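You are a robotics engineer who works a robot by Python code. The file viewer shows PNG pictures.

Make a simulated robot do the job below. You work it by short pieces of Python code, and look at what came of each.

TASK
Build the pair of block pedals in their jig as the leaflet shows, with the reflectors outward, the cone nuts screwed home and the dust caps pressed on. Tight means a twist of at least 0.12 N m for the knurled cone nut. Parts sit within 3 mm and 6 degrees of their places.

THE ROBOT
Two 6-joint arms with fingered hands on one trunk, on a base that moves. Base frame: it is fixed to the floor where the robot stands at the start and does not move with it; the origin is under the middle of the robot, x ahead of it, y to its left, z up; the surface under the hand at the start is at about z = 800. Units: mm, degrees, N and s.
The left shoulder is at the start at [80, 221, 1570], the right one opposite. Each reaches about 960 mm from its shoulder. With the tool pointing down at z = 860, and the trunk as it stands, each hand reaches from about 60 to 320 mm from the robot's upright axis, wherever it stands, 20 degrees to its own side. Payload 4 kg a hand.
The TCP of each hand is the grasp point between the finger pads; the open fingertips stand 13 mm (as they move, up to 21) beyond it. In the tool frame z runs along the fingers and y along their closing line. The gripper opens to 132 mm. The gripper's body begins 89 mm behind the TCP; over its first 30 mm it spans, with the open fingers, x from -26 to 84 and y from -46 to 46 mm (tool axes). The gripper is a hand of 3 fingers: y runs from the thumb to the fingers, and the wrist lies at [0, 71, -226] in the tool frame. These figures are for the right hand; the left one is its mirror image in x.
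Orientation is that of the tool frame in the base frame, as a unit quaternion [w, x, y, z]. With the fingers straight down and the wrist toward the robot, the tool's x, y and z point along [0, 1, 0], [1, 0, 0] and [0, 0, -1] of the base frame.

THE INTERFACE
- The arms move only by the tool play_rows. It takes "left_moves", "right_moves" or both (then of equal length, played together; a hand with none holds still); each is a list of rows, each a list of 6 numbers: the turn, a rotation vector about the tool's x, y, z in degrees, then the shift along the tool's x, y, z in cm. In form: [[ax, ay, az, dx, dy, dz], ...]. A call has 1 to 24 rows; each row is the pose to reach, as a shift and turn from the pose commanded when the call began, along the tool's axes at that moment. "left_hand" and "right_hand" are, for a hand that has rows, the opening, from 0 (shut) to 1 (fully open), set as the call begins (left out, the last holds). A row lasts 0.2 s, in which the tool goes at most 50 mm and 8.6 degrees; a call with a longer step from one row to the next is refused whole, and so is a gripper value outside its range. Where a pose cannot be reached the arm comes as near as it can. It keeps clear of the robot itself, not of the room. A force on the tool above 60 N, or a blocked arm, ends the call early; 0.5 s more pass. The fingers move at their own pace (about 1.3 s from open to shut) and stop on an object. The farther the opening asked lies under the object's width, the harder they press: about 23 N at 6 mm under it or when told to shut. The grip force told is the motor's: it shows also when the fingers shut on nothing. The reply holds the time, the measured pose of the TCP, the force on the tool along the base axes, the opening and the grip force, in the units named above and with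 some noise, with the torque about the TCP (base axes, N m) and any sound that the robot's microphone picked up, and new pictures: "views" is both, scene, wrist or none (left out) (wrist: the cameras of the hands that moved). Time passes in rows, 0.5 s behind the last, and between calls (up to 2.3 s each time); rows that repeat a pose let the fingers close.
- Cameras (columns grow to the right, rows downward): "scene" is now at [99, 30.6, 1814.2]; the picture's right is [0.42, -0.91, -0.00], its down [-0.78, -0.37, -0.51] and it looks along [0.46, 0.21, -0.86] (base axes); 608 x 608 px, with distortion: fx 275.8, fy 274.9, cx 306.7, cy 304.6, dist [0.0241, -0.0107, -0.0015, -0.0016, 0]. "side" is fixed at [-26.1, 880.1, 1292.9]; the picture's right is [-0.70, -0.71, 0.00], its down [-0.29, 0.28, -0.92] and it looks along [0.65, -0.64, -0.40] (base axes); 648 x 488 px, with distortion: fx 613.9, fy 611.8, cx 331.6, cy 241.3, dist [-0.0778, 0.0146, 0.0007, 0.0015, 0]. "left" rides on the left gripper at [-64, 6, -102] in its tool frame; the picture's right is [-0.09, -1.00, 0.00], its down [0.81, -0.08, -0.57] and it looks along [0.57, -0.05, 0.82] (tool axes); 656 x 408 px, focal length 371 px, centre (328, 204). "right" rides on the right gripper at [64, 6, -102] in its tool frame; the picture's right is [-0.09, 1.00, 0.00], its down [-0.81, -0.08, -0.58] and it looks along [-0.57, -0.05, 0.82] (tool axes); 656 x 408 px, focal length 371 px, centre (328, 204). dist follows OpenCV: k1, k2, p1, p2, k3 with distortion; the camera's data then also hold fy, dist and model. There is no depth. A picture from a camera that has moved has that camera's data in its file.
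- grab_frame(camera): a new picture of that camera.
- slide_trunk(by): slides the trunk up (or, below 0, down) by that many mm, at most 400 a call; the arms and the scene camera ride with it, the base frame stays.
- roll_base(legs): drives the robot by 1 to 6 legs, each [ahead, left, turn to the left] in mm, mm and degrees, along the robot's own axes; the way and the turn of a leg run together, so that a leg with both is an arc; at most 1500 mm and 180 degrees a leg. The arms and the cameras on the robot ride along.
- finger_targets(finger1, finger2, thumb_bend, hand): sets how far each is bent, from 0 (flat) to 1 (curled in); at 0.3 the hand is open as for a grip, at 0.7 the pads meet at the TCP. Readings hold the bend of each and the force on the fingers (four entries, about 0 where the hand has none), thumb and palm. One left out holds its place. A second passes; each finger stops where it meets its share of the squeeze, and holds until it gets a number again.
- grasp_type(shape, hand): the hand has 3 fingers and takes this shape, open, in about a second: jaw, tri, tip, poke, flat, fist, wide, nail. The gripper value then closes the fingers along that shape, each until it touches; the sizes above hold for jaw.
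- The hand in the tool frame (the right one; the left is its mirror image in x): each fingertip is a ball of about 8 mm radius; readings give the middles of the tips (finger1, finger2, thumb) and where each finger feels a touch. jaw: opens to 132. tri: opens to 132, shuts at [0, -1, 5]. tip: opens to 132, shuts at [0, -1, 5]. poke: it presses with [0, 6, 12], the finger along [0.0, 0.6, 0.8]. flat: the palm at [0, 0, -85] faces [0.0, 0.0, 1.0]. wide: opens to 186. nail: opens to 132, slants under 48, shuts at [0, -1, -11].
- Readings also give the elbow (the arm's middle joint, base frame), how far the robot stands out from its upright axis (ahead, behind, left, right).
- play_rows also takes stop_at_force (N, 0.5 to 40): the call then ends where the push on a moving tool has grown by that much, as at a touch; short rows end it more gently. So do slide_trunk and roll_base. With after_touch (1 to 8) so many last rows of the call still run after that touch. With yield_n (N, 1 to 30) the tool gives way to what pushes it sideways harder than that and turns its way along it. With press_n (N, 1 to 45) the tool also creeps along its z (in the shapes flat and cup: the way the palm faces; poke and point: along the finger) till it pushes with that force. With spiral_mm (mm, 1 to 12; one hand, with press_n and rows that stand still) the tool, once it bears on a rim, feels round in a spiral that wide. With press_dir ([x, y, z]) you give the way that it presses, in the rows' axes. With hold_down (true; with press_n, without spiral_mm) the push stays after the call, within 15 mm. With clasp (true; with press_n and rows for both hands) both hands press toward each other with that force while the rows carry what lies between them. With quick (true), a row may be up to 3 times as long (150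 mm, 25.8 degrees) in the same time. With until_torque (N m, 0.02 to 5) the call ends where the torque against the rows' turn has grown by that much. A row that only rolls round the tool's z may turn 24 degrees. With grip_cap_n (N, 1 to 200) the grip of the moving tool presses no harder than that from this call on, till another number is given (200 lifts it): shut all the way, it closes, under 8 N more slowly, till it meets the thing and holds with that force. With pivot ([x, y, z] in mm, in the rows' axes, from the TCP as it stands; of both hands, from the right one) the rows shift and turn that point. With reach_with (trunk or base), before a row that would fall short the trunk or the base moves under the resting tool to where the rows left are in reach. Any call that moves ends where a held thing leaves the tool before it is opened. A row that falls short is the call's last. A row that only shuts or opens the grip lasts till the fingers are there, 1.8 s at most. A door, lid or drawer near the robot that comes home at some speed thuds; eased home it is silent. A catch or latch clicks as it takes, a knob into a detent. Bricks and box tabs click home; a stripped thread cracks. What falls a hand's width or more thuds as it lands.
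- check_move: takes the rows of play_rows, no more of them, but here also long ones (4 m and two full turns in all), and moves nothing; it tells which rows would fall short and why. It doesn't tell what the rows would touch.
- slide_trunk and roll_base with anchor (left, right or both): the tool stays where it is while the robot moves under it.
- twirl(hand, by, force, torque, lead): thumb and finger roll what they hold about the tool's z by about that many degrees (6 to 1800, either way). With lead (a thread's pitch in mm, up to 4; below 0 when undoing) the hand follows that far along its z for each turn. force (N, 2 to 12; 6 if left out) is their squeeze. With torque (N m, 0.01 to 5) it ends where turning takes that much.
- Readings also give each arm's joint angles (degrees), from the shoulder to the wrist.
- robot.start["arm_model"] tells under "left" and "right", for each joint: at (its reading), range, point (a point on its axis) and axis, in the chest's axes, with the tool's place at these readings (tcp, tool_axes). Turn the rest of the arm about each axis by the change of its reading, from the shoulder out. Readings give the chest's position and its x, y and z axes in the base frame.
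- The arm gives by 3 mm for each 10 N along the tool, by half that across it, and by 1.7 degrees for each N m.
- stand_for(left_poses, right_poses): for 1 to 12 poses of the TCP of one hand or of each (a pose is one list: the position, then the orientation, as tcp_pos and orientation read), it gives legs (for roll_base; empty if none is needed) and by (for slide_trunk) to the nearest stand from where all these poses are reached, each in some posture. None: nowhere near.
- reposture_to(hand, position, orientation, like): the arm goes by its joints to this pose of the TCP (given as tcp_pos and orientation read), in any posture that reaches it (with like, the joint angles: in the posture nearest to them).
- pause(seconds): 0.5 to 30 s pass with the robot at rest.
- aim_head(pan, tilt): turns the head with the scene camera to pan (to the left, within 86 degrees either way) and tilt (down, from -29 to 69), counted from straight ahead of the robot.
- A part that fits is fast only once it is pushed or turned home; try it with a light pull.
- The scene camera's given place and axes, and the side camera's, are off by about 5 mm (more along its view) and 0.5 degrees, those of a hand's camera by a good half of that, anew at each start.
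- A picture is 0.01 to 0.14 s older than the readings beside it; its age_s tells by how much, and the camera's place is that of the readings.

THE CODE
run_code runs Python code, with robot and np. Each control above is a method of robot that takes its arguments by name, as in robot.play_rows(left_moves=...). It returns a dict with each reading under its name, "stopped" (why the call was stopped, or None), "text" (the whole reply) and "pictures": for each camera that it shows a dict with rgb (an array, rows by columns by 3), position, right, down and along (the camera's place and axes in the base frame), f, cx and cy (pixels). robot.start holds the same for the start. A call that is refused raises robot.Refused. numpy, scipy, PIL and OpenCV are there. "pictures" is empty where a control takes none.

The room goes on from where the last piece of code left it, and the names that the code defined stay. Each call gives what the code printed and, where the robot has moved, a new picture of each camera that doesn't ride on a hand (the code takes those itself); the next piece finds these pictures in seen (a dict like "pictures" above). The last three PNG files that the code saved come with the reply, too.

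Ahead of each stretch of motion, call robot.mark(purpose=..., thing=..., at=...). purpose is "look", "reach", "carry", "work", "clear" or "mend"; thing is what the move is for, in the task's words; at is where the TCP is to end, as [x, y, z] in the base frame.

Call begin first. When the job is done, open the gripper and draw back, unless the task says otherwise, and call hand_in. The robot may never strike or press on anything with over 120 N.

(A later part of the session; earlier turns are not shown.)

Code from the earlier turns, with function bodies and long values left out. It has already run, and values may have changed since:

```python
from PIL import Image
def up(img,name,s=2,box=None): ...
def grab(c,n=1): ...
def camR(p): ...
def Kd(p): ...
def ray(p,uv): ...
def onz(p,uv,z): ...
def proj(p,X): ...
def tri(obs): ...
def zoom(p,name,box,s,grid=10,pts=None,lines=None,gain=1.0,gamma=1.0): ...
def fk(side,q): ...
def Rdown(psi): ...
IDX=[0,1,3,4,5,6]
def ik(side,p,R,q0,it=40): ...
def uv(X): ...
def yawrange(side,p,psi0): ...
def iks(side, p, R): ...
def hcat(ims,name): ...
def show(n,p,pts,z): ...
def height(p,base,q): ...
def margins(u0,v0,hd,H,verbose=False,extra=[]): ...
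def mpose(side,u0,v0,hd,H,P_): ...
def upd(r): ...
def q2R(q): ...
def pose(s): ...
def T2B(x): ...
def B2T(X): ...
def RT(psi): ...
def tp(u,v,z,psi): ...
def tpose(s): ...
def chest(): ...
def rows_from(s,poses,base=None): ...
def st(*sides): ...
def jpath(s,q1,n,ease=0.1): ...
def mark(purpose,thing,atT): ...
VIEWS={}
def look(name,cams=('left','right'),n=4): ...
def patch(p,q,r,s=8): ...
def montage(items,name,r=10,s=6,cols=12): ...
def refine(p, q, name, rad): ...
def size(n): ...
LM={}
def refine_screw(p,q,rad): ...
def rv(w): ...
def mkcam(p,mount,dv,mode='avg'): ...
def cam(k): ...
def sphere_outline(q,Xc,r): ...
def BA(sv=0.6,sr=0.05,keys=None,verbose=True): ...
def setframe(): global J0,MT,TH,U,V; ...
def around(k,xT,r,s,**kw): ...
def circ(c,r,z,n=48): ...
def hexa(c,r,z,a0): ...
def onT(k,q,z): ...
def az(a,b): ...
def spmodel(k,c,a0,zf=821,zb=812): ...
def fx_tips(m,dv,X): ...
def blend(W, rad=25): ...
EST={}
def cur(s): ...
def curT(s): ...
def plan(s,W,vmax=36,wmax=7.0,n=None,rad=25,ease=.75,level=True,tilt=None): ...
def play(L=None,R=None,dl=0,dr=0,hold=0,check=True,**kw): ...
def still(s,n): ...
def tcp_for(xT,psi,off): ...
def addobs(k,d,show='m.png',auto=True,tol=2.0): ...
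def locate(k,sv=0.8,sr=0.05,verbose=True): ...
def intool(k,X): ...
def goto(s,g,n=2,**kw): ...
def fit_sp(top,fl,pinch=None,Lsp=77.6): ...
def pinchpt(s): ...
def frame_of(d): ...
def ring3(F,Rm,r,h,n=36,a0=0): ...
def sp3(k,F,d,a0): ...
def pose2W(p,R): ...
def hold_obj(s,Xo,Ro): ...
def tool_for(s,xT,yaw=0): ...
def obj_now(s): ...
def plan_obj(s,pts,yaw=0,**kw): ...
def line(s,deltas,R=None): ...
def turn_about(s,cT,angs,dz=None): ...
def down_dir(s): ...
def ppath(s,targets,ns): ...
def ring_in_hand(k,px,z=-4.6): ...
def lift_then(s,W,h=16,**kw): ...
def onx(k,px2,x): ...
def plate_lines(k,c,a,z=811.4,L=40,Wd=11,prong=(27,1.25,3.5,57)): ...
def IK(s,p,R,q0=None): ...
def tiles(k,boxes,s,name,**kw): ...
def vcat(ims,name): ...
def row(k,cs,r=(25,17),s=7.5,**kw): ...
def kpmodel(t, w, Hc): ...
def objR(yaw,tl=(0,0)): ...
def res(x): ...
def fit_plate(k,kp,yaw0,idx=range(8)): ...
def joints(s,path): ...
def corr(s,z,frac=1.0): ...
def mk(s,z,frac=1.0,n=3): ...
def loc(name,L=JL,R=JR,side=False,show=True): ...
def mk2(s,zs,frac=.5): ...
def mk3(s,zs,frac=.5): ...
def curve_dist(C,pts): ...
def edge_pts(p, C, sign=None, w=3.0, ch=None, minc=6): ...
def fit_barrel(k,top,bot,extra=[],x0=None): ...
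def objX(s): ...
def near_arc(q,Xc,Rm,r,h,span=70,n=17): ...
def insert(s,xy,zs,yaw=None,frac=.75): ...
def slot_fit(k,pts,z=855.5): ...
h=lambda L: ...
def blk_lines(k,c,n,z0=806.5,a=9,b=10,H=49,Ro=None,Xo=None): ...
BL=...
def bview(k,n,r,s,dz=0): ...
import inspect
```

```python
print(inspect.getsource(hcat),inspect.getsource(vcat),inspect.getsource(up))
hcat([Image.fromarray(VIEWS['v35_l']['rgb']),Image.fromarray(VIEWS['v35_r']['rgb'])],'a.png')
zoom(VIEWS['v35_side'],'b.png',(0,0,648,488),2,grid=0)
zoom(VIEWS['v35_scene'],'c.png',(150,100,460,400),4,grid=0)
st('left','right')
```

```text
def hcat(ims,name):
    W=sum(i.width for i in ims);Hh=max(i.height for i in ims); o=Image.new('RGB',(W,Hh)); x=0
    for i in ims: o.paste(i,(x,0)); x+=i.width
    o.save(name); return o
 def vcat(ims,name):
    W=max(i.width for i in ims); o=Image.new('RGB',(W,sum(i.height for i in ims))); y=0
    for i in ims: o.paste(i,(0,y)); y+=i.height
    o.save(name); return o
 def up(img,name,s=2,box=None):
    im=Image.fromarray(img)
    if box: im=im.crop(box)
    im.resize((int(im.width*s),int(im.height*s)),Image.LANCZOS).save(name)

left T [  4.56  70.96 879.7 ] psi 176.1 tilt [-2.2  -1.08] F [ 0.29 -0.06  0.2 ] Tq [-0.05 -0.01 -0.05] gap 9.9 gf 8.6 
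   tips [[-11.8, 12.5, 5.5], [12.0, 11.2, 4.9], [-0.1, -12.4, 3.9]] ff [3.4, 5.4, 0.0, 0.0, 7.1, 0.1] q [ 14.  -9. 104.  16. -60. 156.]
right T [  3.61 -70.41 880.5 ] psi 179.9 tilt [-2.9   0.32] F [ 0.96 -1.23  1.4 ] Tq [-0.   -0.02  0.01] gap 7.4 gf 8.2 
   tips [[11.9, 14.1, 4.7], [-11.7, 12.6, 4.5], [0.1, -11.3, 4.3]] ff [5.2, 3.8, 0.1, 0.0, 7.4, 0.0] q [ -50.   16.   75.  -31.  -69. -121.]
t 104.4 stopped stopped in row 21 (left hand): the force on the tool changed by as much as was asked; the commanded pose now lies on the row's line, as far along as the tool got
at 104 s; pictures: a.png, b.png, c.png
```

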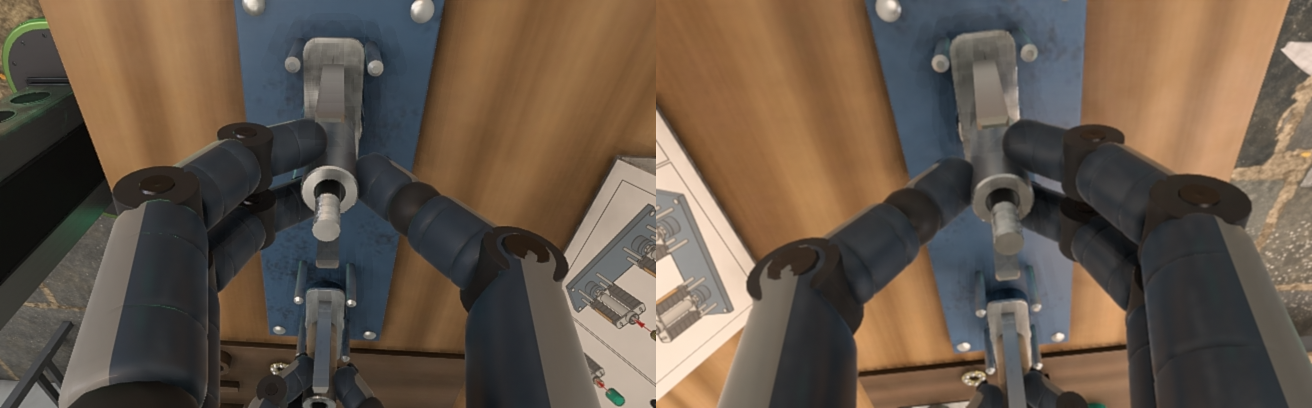

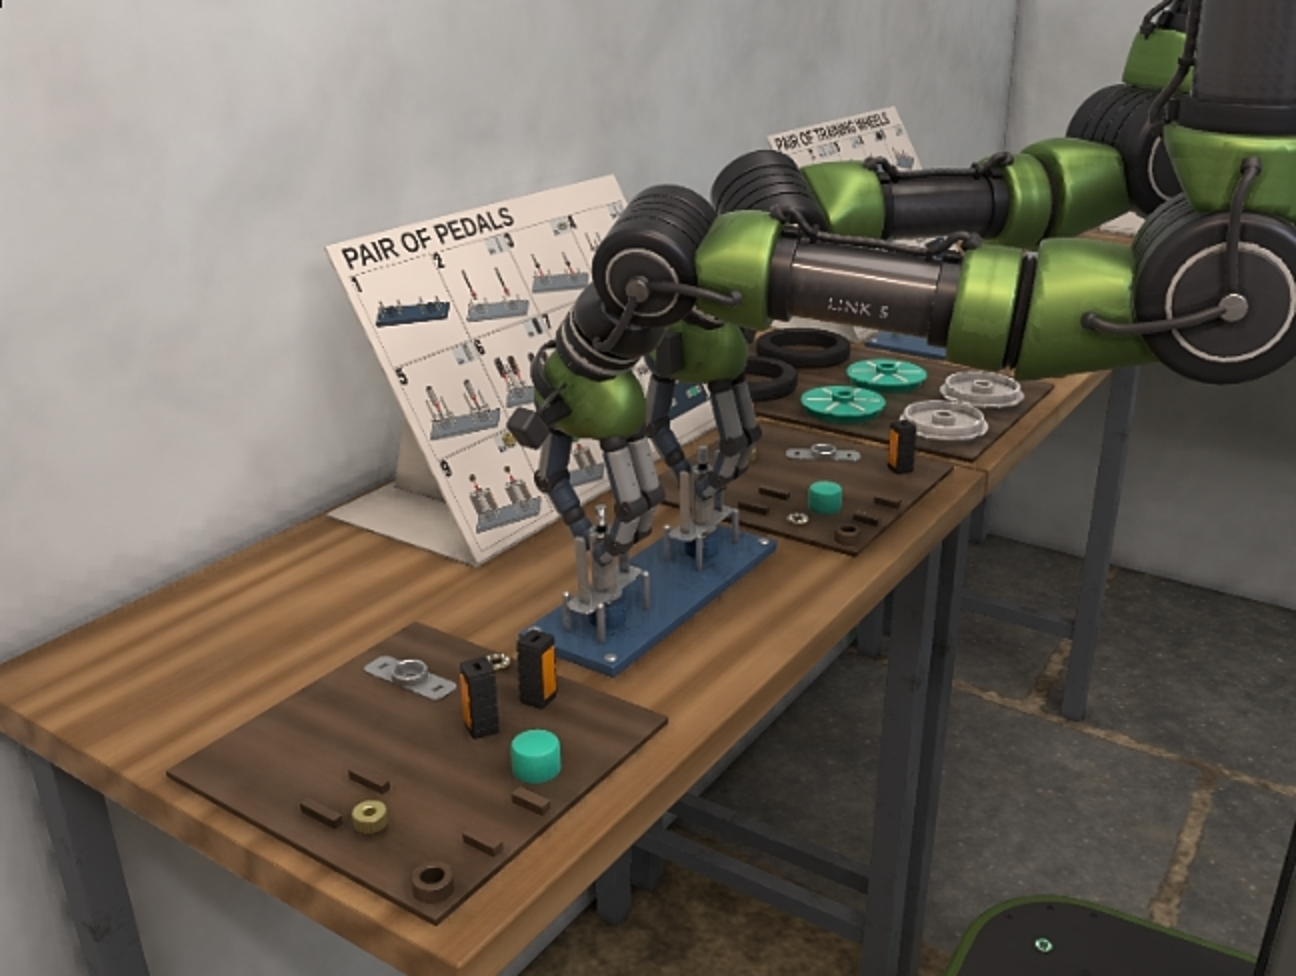

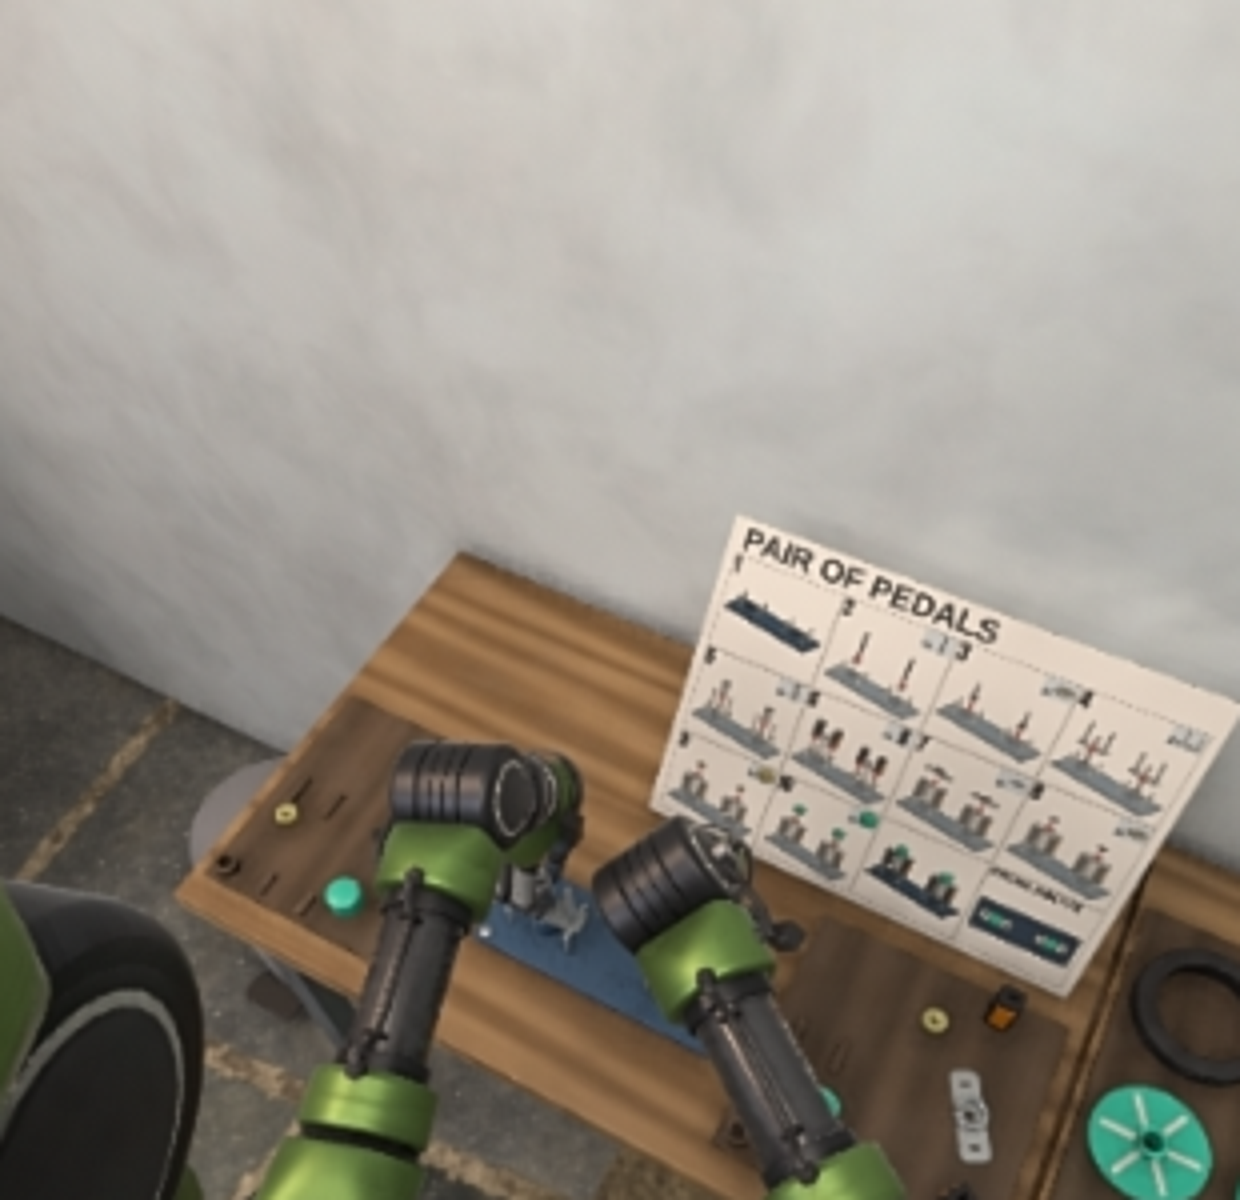

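```python
gL=tcp_for((-11.2,232,882),149,(0,0.5,0)); gR=tcp_for((-68.5,-342.4,882),145,(0,0.5,0))
cl,cr=curT('left'),curT('right')
PL=plan('left',[(cl[0],cl[1],938,cl[3]),(-6,170,930,158),(gL[0],gL[1],905,149),gL],n=14,rad=30)
PR=plan('right',[(cr[0],cr[1],938,cr[3]),(-45,-250,935,156),(gR[0],gR[1],908,145),gR],n=14,rad=30)
for P in(PL,PR): print(np.round([B2T(p) for p,_ in P]))
print(np.round(joints('left',PL)[[0,-1]]),np.round(joints('right',PR)[[0,-1]]))
mark('reach','rubber blocks',gL)
play(PL,PR,dl=2,dr=2,left_hand=.3,right_hand=.3)
st()
look('v36',['left','right','side'])
ims=[]
for k,b in(('v36_l','LA'),('v36_r','R1')):
    ims.append(zoom(VIEWS[k],None,(0,0,656,408),2,grid=0,lines=blk_lines(k,*BL[b])))
vcat(ims,'a.png')
```

```text
[[  3.  73. 883.]
 [  3.  73. 891.]
 [  3.  73. 906.]
 [  3.  76. 926.]
 [  1.  96. 936.]
 [ -1. 119. 934.]
 [ -3. 141. 932.]
 [ -5. 164. 929.]
 [ -7. 186. 923.]
 [ -9. 207. 915.]
 [-10. 225. 905.]
 [-11. 232. 893.]
 [-11. 232. 885.]
 [-11. 232. 882.]]
[[   4.  -69.  883.]
 [   4.  -69.  897.]
 [   3.  -71.  919.]
 [  -3.  -93.  937.]
 [ -12. -127.  937.]
 [ -21. -161.  936.]
 [ -30. -195.  936.]
 [ -40. -230.  935.]
 [ -48. -264.  931.]
 [ -57. -297.  921.]
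 [ -64. -325.  912.]
 [ -68. -342.  899.]
 [ -68. -343.  886.]
 [ -68. -343.  882.]]
[[ 14.  -9. 104.  16. -61. 156.   1.]
 [ 41.   5.  90.  38. -84. 105.   1.]] [[ -50.   16.   75.  -31.  -70. -122.    1.]
 [ -32.  -17.  111.  -38.  -80. -108.    1.]]
left T [-11.17 230.11 883.5 ] psi 149.3 tilt [ 0.15 -0.06] F [-0.32 -0.54  0.4 ] Tq [-0.01 -0.01  0.01] gap 40.2 gf 0.2 
   tips [[-12.5, 28.0, 5.0], [12.3, 28.0, 5.1], [0.3, -29.2, 3.6]] ff [0.1, 0.0, 0.0, 0.0, 0.1, 0.1] q [ 40.   4.  90.  39. -83. 105.]
right T [ -67.07 -343.2   882.7 ] psi 145.1 tilt [0.17 0.19] F [-0.52  0.42  0.6 ] Tq [-0.   -0.02 -0.02] gap 38.3 gf 0.0 
   tips [[12.5, 28.2, 6.2], [-12.4, 28.3, 5.2], [-0.3, -28.5, 5.3]] ff [0.0, 0.1, 0.1, 0.1, 0.0, 0.0] q [ -32.  -18.  111.  -38.  -80. -108.]
t 109.2 stopped None
at 109 s; pictures: scene, side, a.png
```

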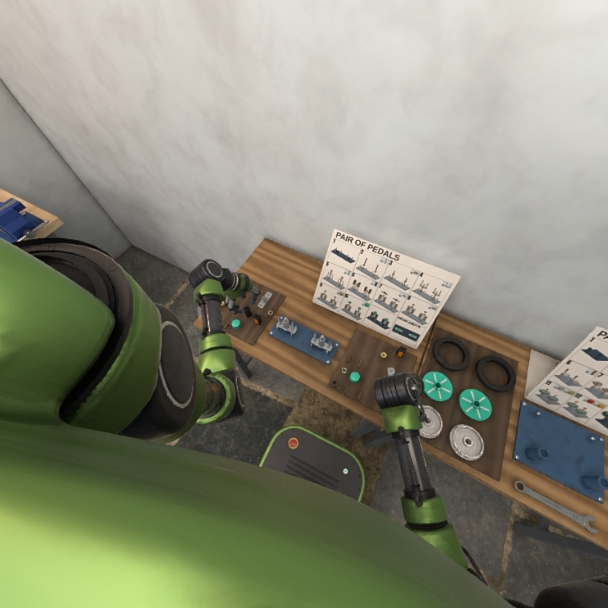

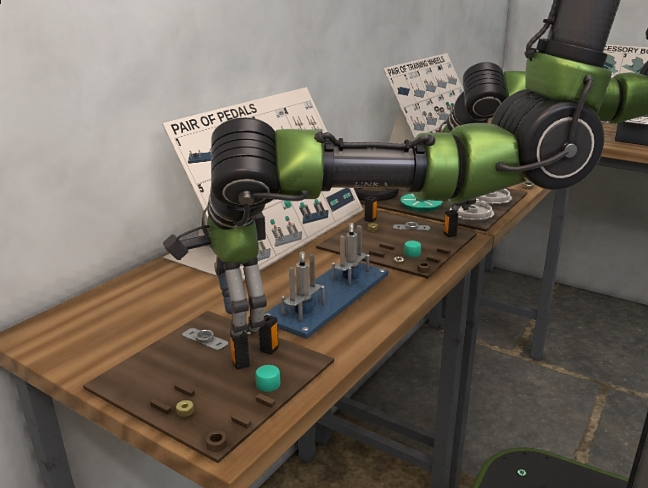

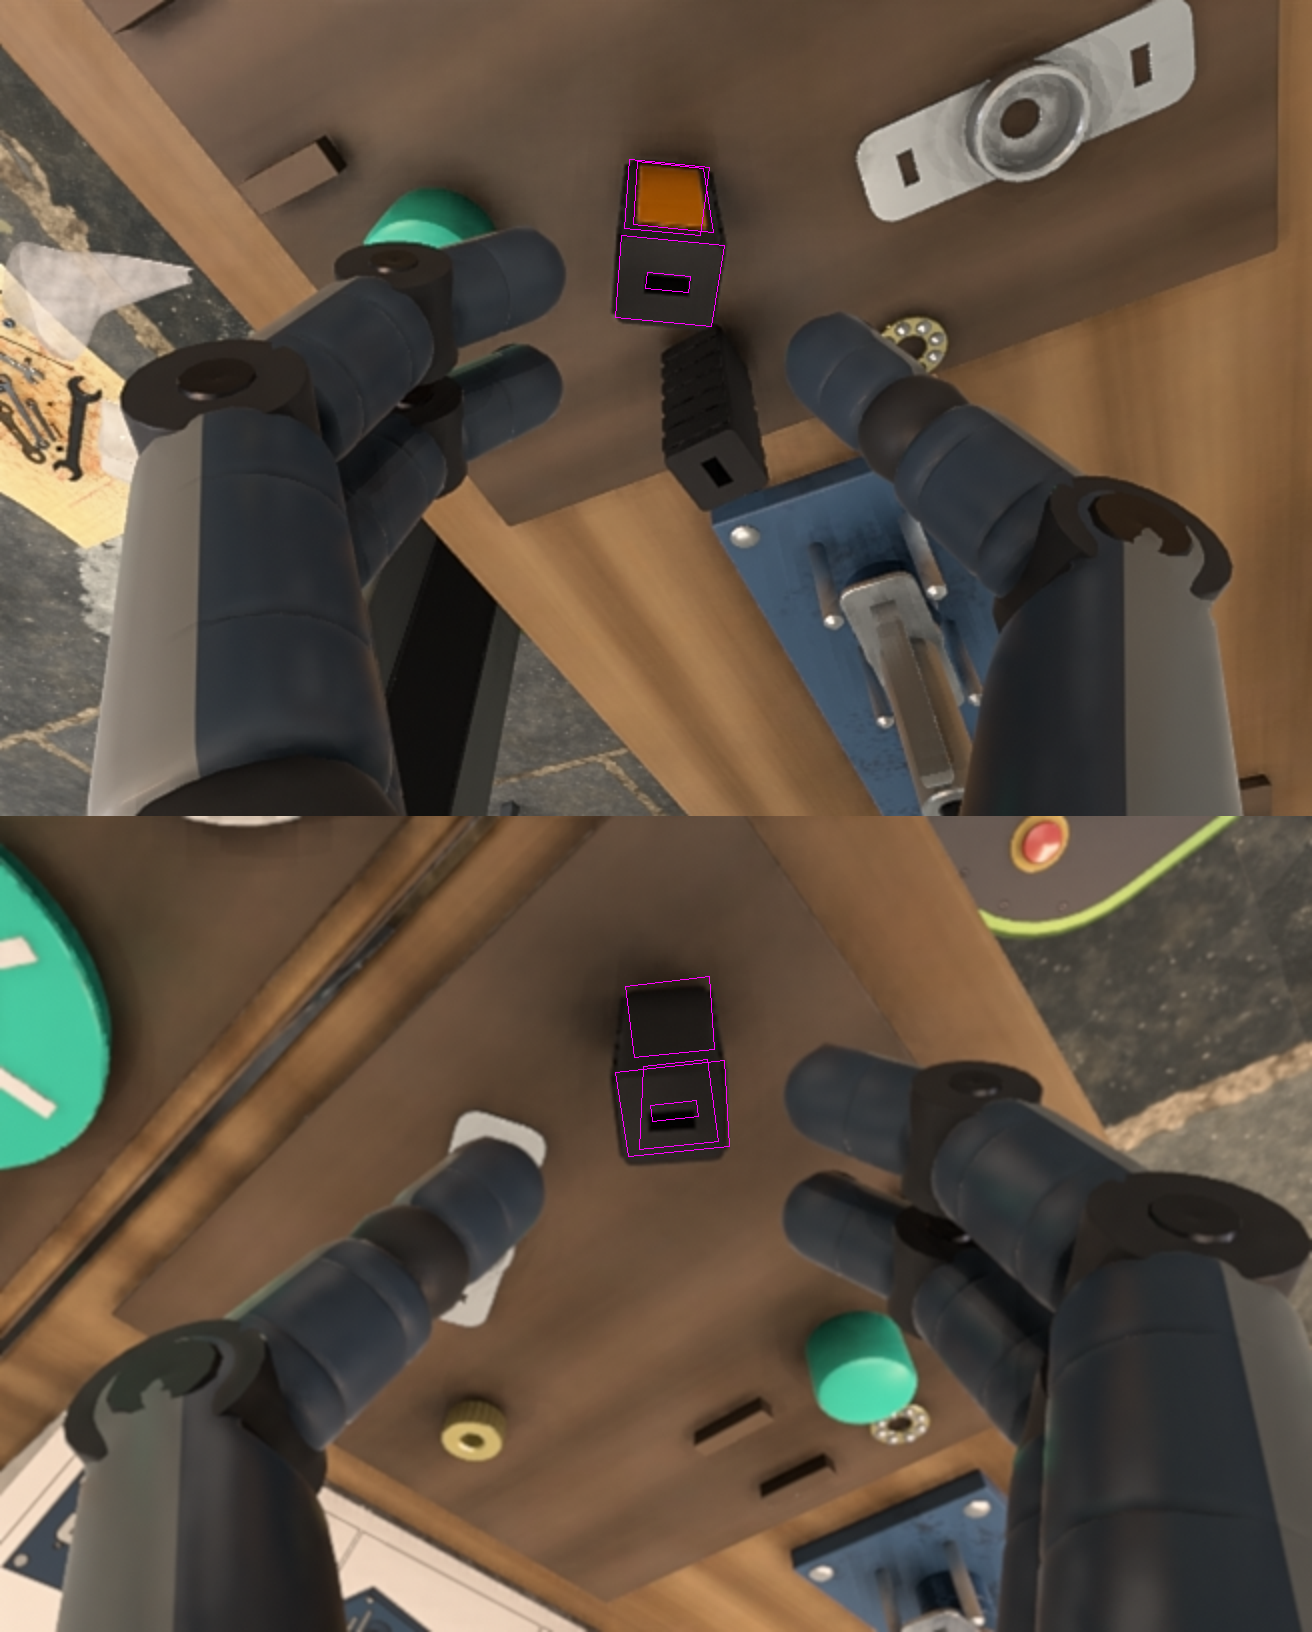

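```python
it=addobs('v36_l',{'oL1':(1141,64),'oL2':(906,166),'sLn':(744,536),'pLln':(833,621),'pLlf':(935,591),'pLrn':(884,721),'bLB':(716,471),'bLA':(667,283)}); locate('v36_l')
it+=addobs('v36_r',{'nutR':(472,1441-816),'ringR2':(899,1423-816),'sRn':(977,1508-816),'sRf':(821,1573-816),'bR1':(672,1120-816)}); locate('v36_r')
montage(it,'m.png',r=14,s=3.5,cols=13)
ims=[]
for k,b in(('v36_l','LA'),('v36_r','R1')):
    c=proj(cam(k),T2B([*BL[b][0],845]))
    ims.append(zoom(VIEWS[k],None,(c[0]-45,c[1]-55,c[0]+45,c[1]+55),7,gamma=.6,lines=blk_lines(k,*BL[b])))
    print(intool(k,T2B([*BL[b][0],855.5])))
hcat(ims,'a.png')
```

```text
v36_l tool [-11.05 230.8  882.13] | reading-vision [-0.12 -0.69  1.37] camdata-vision [-0.21  0.5  -0.05] rot [-0.04  0.03  0.02] 
   res {'oL1': (-0.5, 0.1), 'oL2': (-0.6, -0.0), 'sLn': (-0.4, -0.3), 'pLln': (0.4, 0.4), 'pLlf': (0.4, 0.5), 'pLrn': (0.3, 0.0), 'bLB': (-0.0, -0.1), 'bLA': (0.4, -0.4)}
v36_r tool [ -68.37 -344.65  881.87] | reading-vision [1.31 1.45 0.83] camdata-vision [ 1.67  1.08 -0.27] rot [-0.    0.01 -0.06] 
   res {'nutR': (-0.7, -0.6), 'ringR2': (0.3, 1.1), 'sRn': (-0.3, 0.0), 'sRf': (0.0, -0.2), 'bR1': (0.3, -0.1)}
[-0.94  0.86 26.63]
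[-1.45  1.42 26.38]
at 109 s; pictures: m.png, a.png
```

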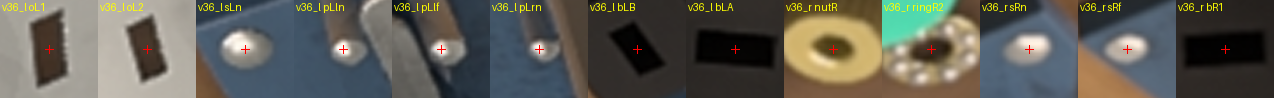

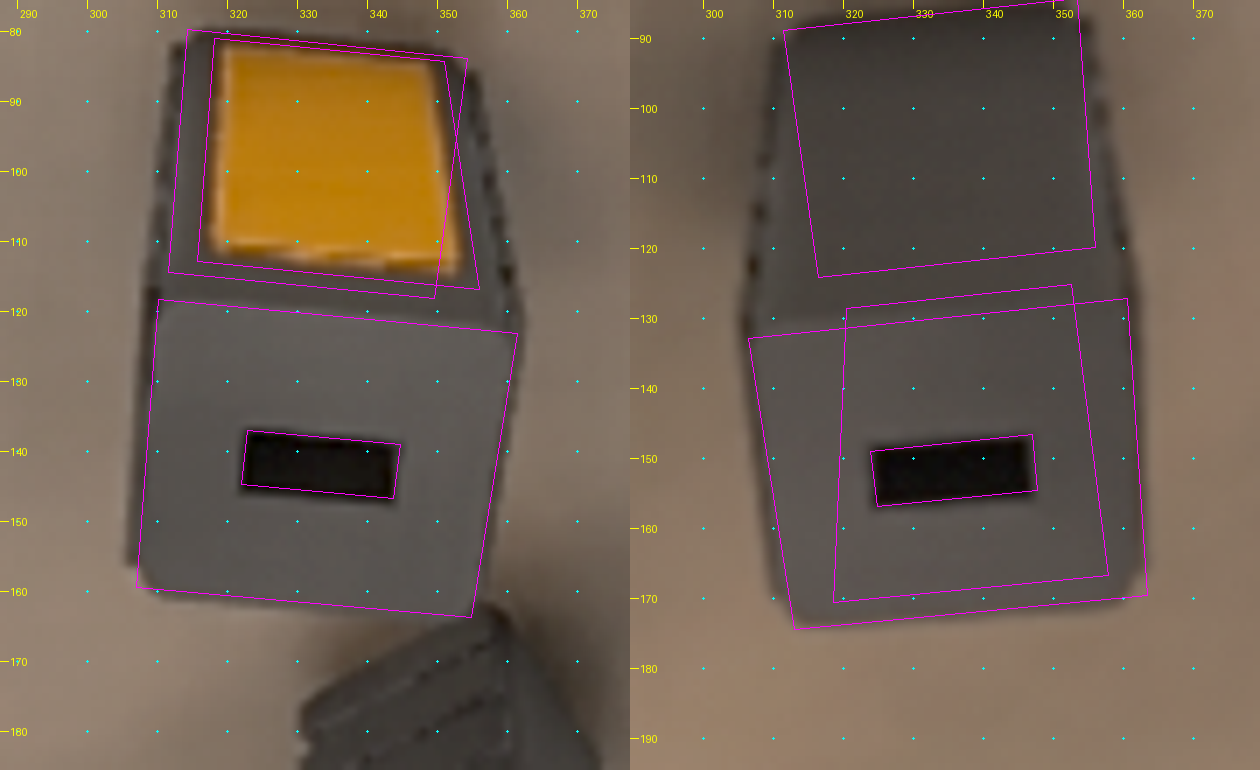

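```python
gL=tcp_for((*BL['LA'][0],849),149,(0,0.6,0)); gR=tcp_for((*BL['R1'][0],849),145.5,(0,0.6,0))
mark('reach','rubber blocks',gL)
play(goto('left',gL,4),goto('right',gR,4),left_hand=.26,right_hand=.26,stop_at_force=None) if False else play(goto('left',gL,4),goto('right',gR,4),left_hand=.26,right_hand=.26)
look('v37')
ims=[]
for k,b in(('v37_l','LA'),('v37_r','R1')):
    ims.append(zoom(VIEWS[k],None,(0,0,656,408),2,grid=0,lines=blk_lines(k,*BL[b])))
vcat(ims,'a.png'); st()
```

```text
left T [ -9.02 232.91 849.4 ] psi 148.8 tilt [-0.05  0.11] F [ 0.45  1.13 -0.1 ] Tq [-0.   -0.02 -0.02] gap 33.2 gf 0.1 
   tips [[-12.4, 24.7, 5.3], [11.9, 25.1, 5.6], [0.4, -26.1, 4.1]] ff [0.1, 0.0, 0.0, 0.0, 0.0, 0.0] q [ 40.   5.  84.  39. -79. 101.]
right T [ -68.2  -340.91  848.6 ] psi 145.2 tilt [-0.26  0.02] F [ 0.68 -0.15  0.9 ] Tq [ 0.01 -0.01  0.  ] gap 32.9 gf 0.1 
   tips [[12.4, 25.4, 5.9], [-12.8, 24.5, 6.0], [0.1, -26.2, 4.7]] ff [0.1, 0.0, 0.0, 0.0, 0.0, 0.1] q [ -32.  -17.  105.  -38.  -76. -105.]
t 110.6 stopped None
at 111 s; pictures: scene, side, a.png
```

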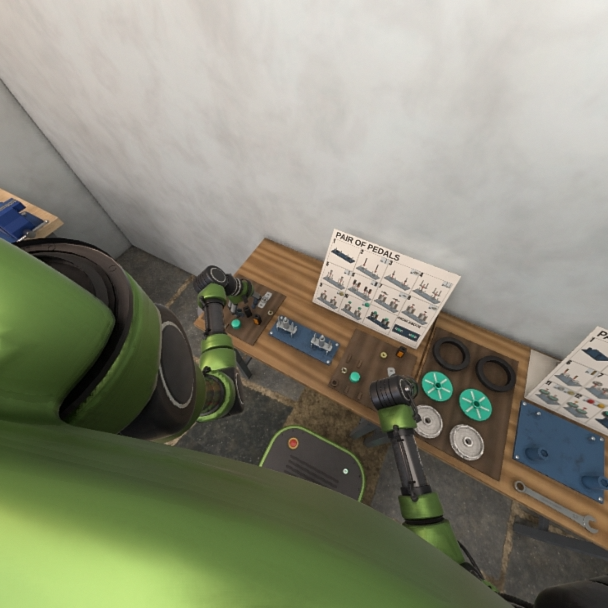

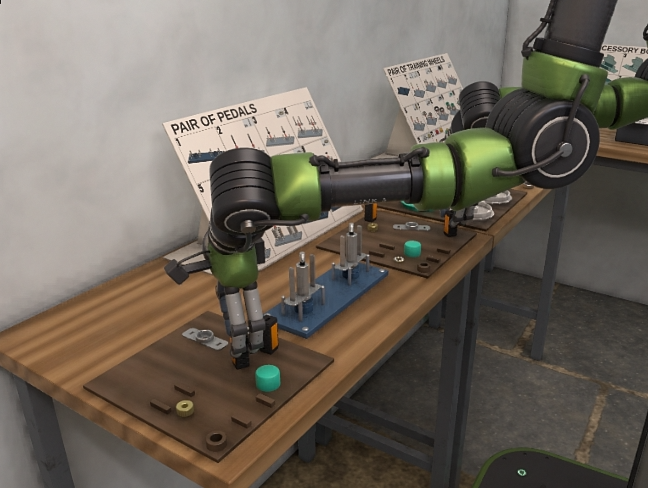

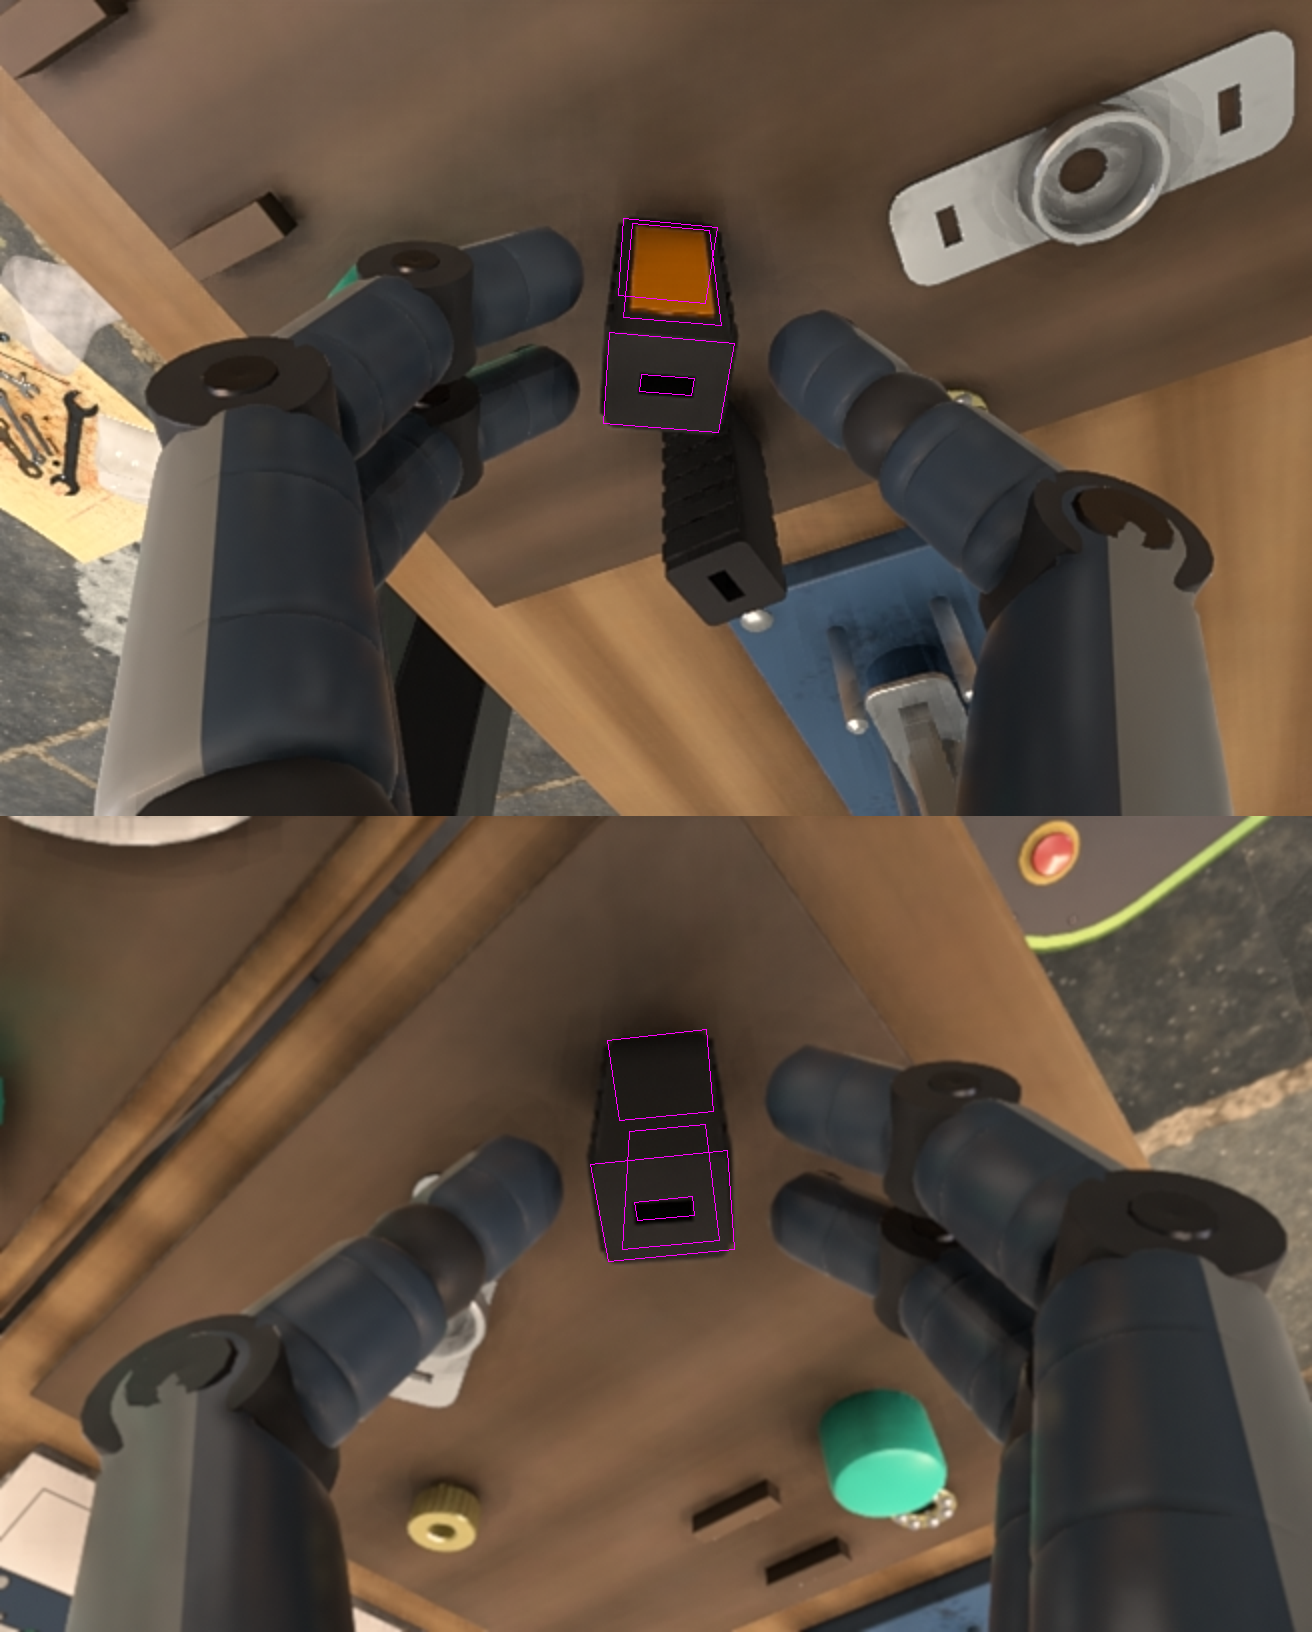

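```python
it=addobs('v37_l',{'oL1':(1230,108),'oL2':(948,226),'sLn':(756,620),'pLln':(856,726),'bLB':(726,585),'bLA':(667,385)}); locate('v37_l')
it+=addobs('v37_r',{'nutR':(442,1531-816),'bR1':(665,1209-816)}); locate('v37_r')
montage(it,'m.png',r=14,s=3.5,cols=13)
for k,b in(('v37_l','LA'),('v37_r','R1')): print(intool(k,T2B([*BL[b][0],855.5])))
```

```text
v37_l tool [ -9.82 232.53 848.69] | reading-vision [0.79 0.38 0.71] camdata-vision [-0.55 -0.15 -0.16] rot [ 0.   -0.   -0.03] 
   res {'oL1': (0.2, 0.2), 'oL2': (-0.3, 0.1), 'sLn': (-0.8, -0.6), 'pLln': (0.2, 0.2), 'bLB': (-0.0, 0.1), 'bLA': (0.2, -0.2)}
v37_r tool [ -68.73 -342.23  848.78] | reading-vision [ 0.53  1.32 -0.18] camdata-vision [ 0.63 -0.28 -0.47] rot [-0.01 -0.01 -0.05] 
   res {'nutR': (-1.1, -0.1), 'bR1': (0.3, 0.0)}
[ 1.2   0.96 -6.8 ]
[ 0.16 -0.27 -6.72]
at 111 s; pictures: m.png
```

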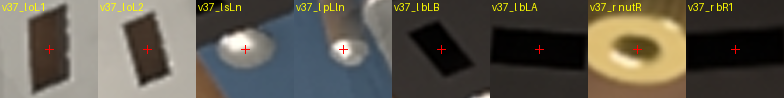

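```python
t,R=cur('left'); PL=[(t+R@[0.7,0,0],R)]*4
t,R=cur('right'); PR=[(t,R)]*4
play(PL,PR,left_hand=0,right_hand=0,grip_cap_n=7.5)
st(); look('v38')
ims=[]
for k,b in(('v38_l','LA'),('v38_r','R1')):
    c=proj(cam(k),T2B([*BL[b][0],845]))
    ims.append(zoom(VIEWS[k],None,(c[0]-65,c[1]-70,c[0]+65,c[1]+60),5,gamma=.6,lines=blk_lines(k,*BL[b])))
hcat(ims,'a.png')
```

```text
left T [-10.8  231.35 849.1 ] psi 148.8 tilt [-0.05  0.11] F [ 0.02  0.1  -0.4 ] Tq [0.01 0.01 0.01] gap 16.3 gf 7.7 
   tips [[-12.0, 17.0, 6.1], [12.2, 17.7, 4.9], [-0.5, -16.6, 3.9]] ff [4.0, 3.3, 0.0, 0.0, 7.5, 0.1] q [ 40.   5.  84.  39. -79. 101.]
right T [ -68.22 -341.01  848.6 ] psi 145.2 tilt [-0.26  0.02] F [ 1.   -0.12  0.1 ] Tq [ 0.01 -0.    0.  ] gap 18.1 gf 6.8 
   tips [[11.8, 17.3, 4.9], [-11.5, 16.7, 4.3], [0.3, -17.5, 3.8]] ff [4.1, 3.8, 0.1, 0.1, 8.0, 0.0] q [ -32.  -17.  105.  -38.  -76. -105.]
t 112.4 stopped None
at 112 s; pictures: scene, side, a.png
```

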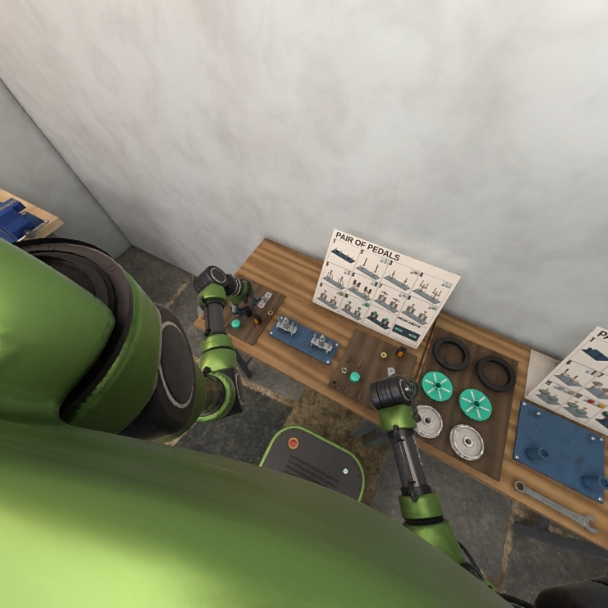

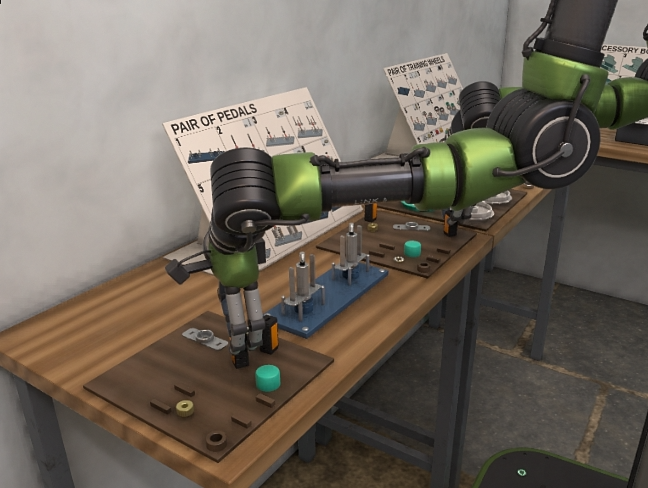

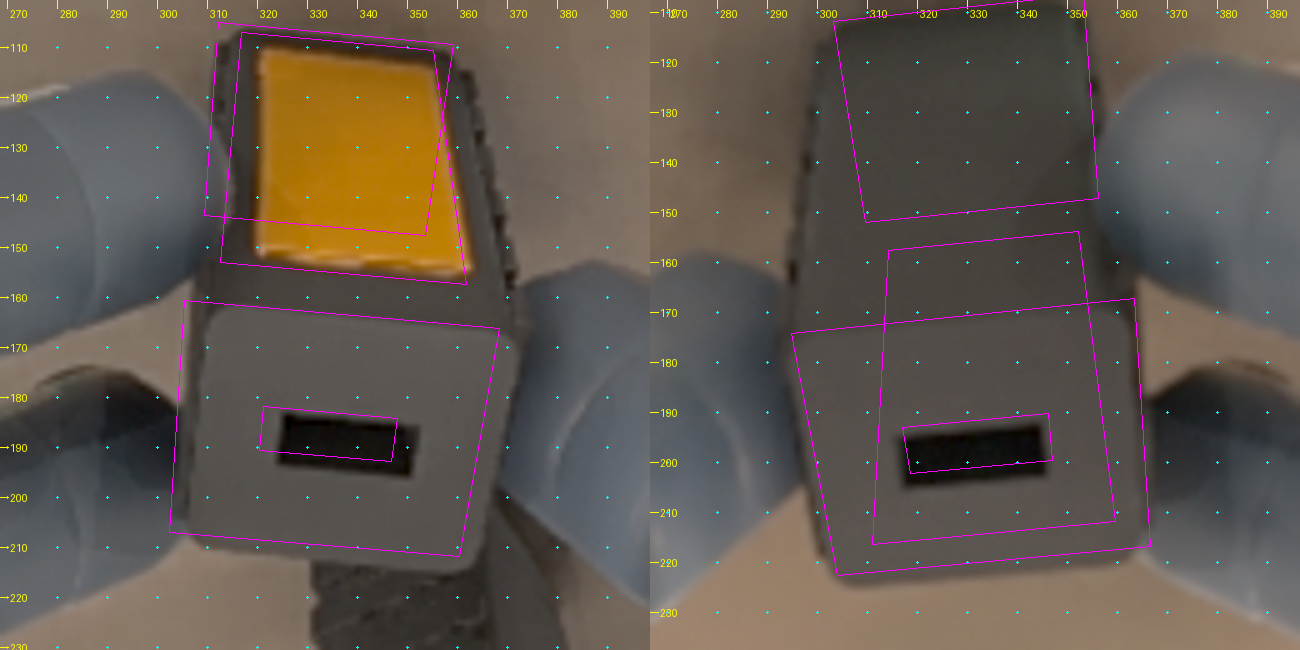

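```python
EST.clear()
gL=(0,97,968,180); gR=(0,-43,968,180)
cl,cr=curT('left'),curT('right')
PL=lift_then('left',[(cl[0],cl[1],925,cl[3]),(-3,130,968,174),gL],n=12,rad=35,h=6)
PR=lift_then('right',[(cr[0],cr[1],900,cr[3]),(-25,-130,968,170),gR],n=12,rad=35,h=6)
for P in(PL,PR): print(np.round([B2T(p) for p,_ in P]))
print(np.round(joints('left',PL)[[0,-1]]),np.round(joints('right',PR)[[0,-1]]))
mark('carry','rubber blocks',gL)
play(PL,PR)
st()
look('v39',['left','right','side'])
vcat([zoom(VIEWS[k],None,(0,0,656,408),2,grid=0) for k in('v39_l','v39_r')],'a.png')
```

```text
[[-11. 231. 855.]
 [-11. 231. 859.]
 [-11. 231. 869.]
 [-11. 231. 886.]
 [-11. 228. 910.]
 [ -9. 212. 932.]
 [ -8. 190. 942.]
 [ -6. 169. 952.]
 [ -4. 147. 960.]
 [ -3. 127. 966.]
 [ -1. 110. 968.]
 [ -0. 100. 968.]
 [  0.  97. 968.]]
[[ -68. -341.  855.]
 [ -68. -341.  863.]
 [ -68. -339.  888.]
 [ -62. -311.  909.]
 [ -55. -278.  920.]
 [ -48. -244.  931.]
 [ -42. -211.  942.]
 [ -35. -177.  953.]
 [ -27. -143.  963.]
 [ -19. -109.  968.]
 [  -9.  -74.  968.]
 [  -2.  -51.  968.]
 [   0.  -43.  968.]]
[[ 40.   5.  85.  39. -80. 102.   1.]
 [ 17.  -8. 118.  14. -72. 160.   1.]] [[ -32.  -17.  106.  -38.  -77. -106.    1.]
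 [ -53.   18.   85.  -33.  -81. -125.    1.]]
left T [  0.2   96.38 967.5 ] psi 180.2 tilt [-0.32  0.03] F [-0.37 -0.74 -0.9 ] Tq [ 0.03 -0.01 -0.02] gap 16.3 gf 7.9 
   tips [[-12.0, 17.0, 6.1], [12.2, 17.7, 4.9], [-0.5, -16.6, 3.9]] ff [4.0, 3.3, 0.0, 0.0, 7.4, 0.1] q [ 17.  -8. 118.  13. -72. 160.]
right T [  0.52 -41.48 969.8 ] psi 180.0 tilt [ 0.04 -0.41] F [-0.02 -0.1  -0.1 ] Tq [-0.02 -0.01  0.01] gap 18.1 gf 7.7 
   tips [[11.8, 17.3, 4.9], [-11.5, 16.7, 4.3], [0.3, -17.5, 3.8]] ff [3.9, 3.7, 0.0, 0.0, 7.8, 0.0] q [ -53.   19.   85.  -33.  -81. -126.]
t 115.6 stopped None
at 116 s; pictures: scene, side, a.png
```

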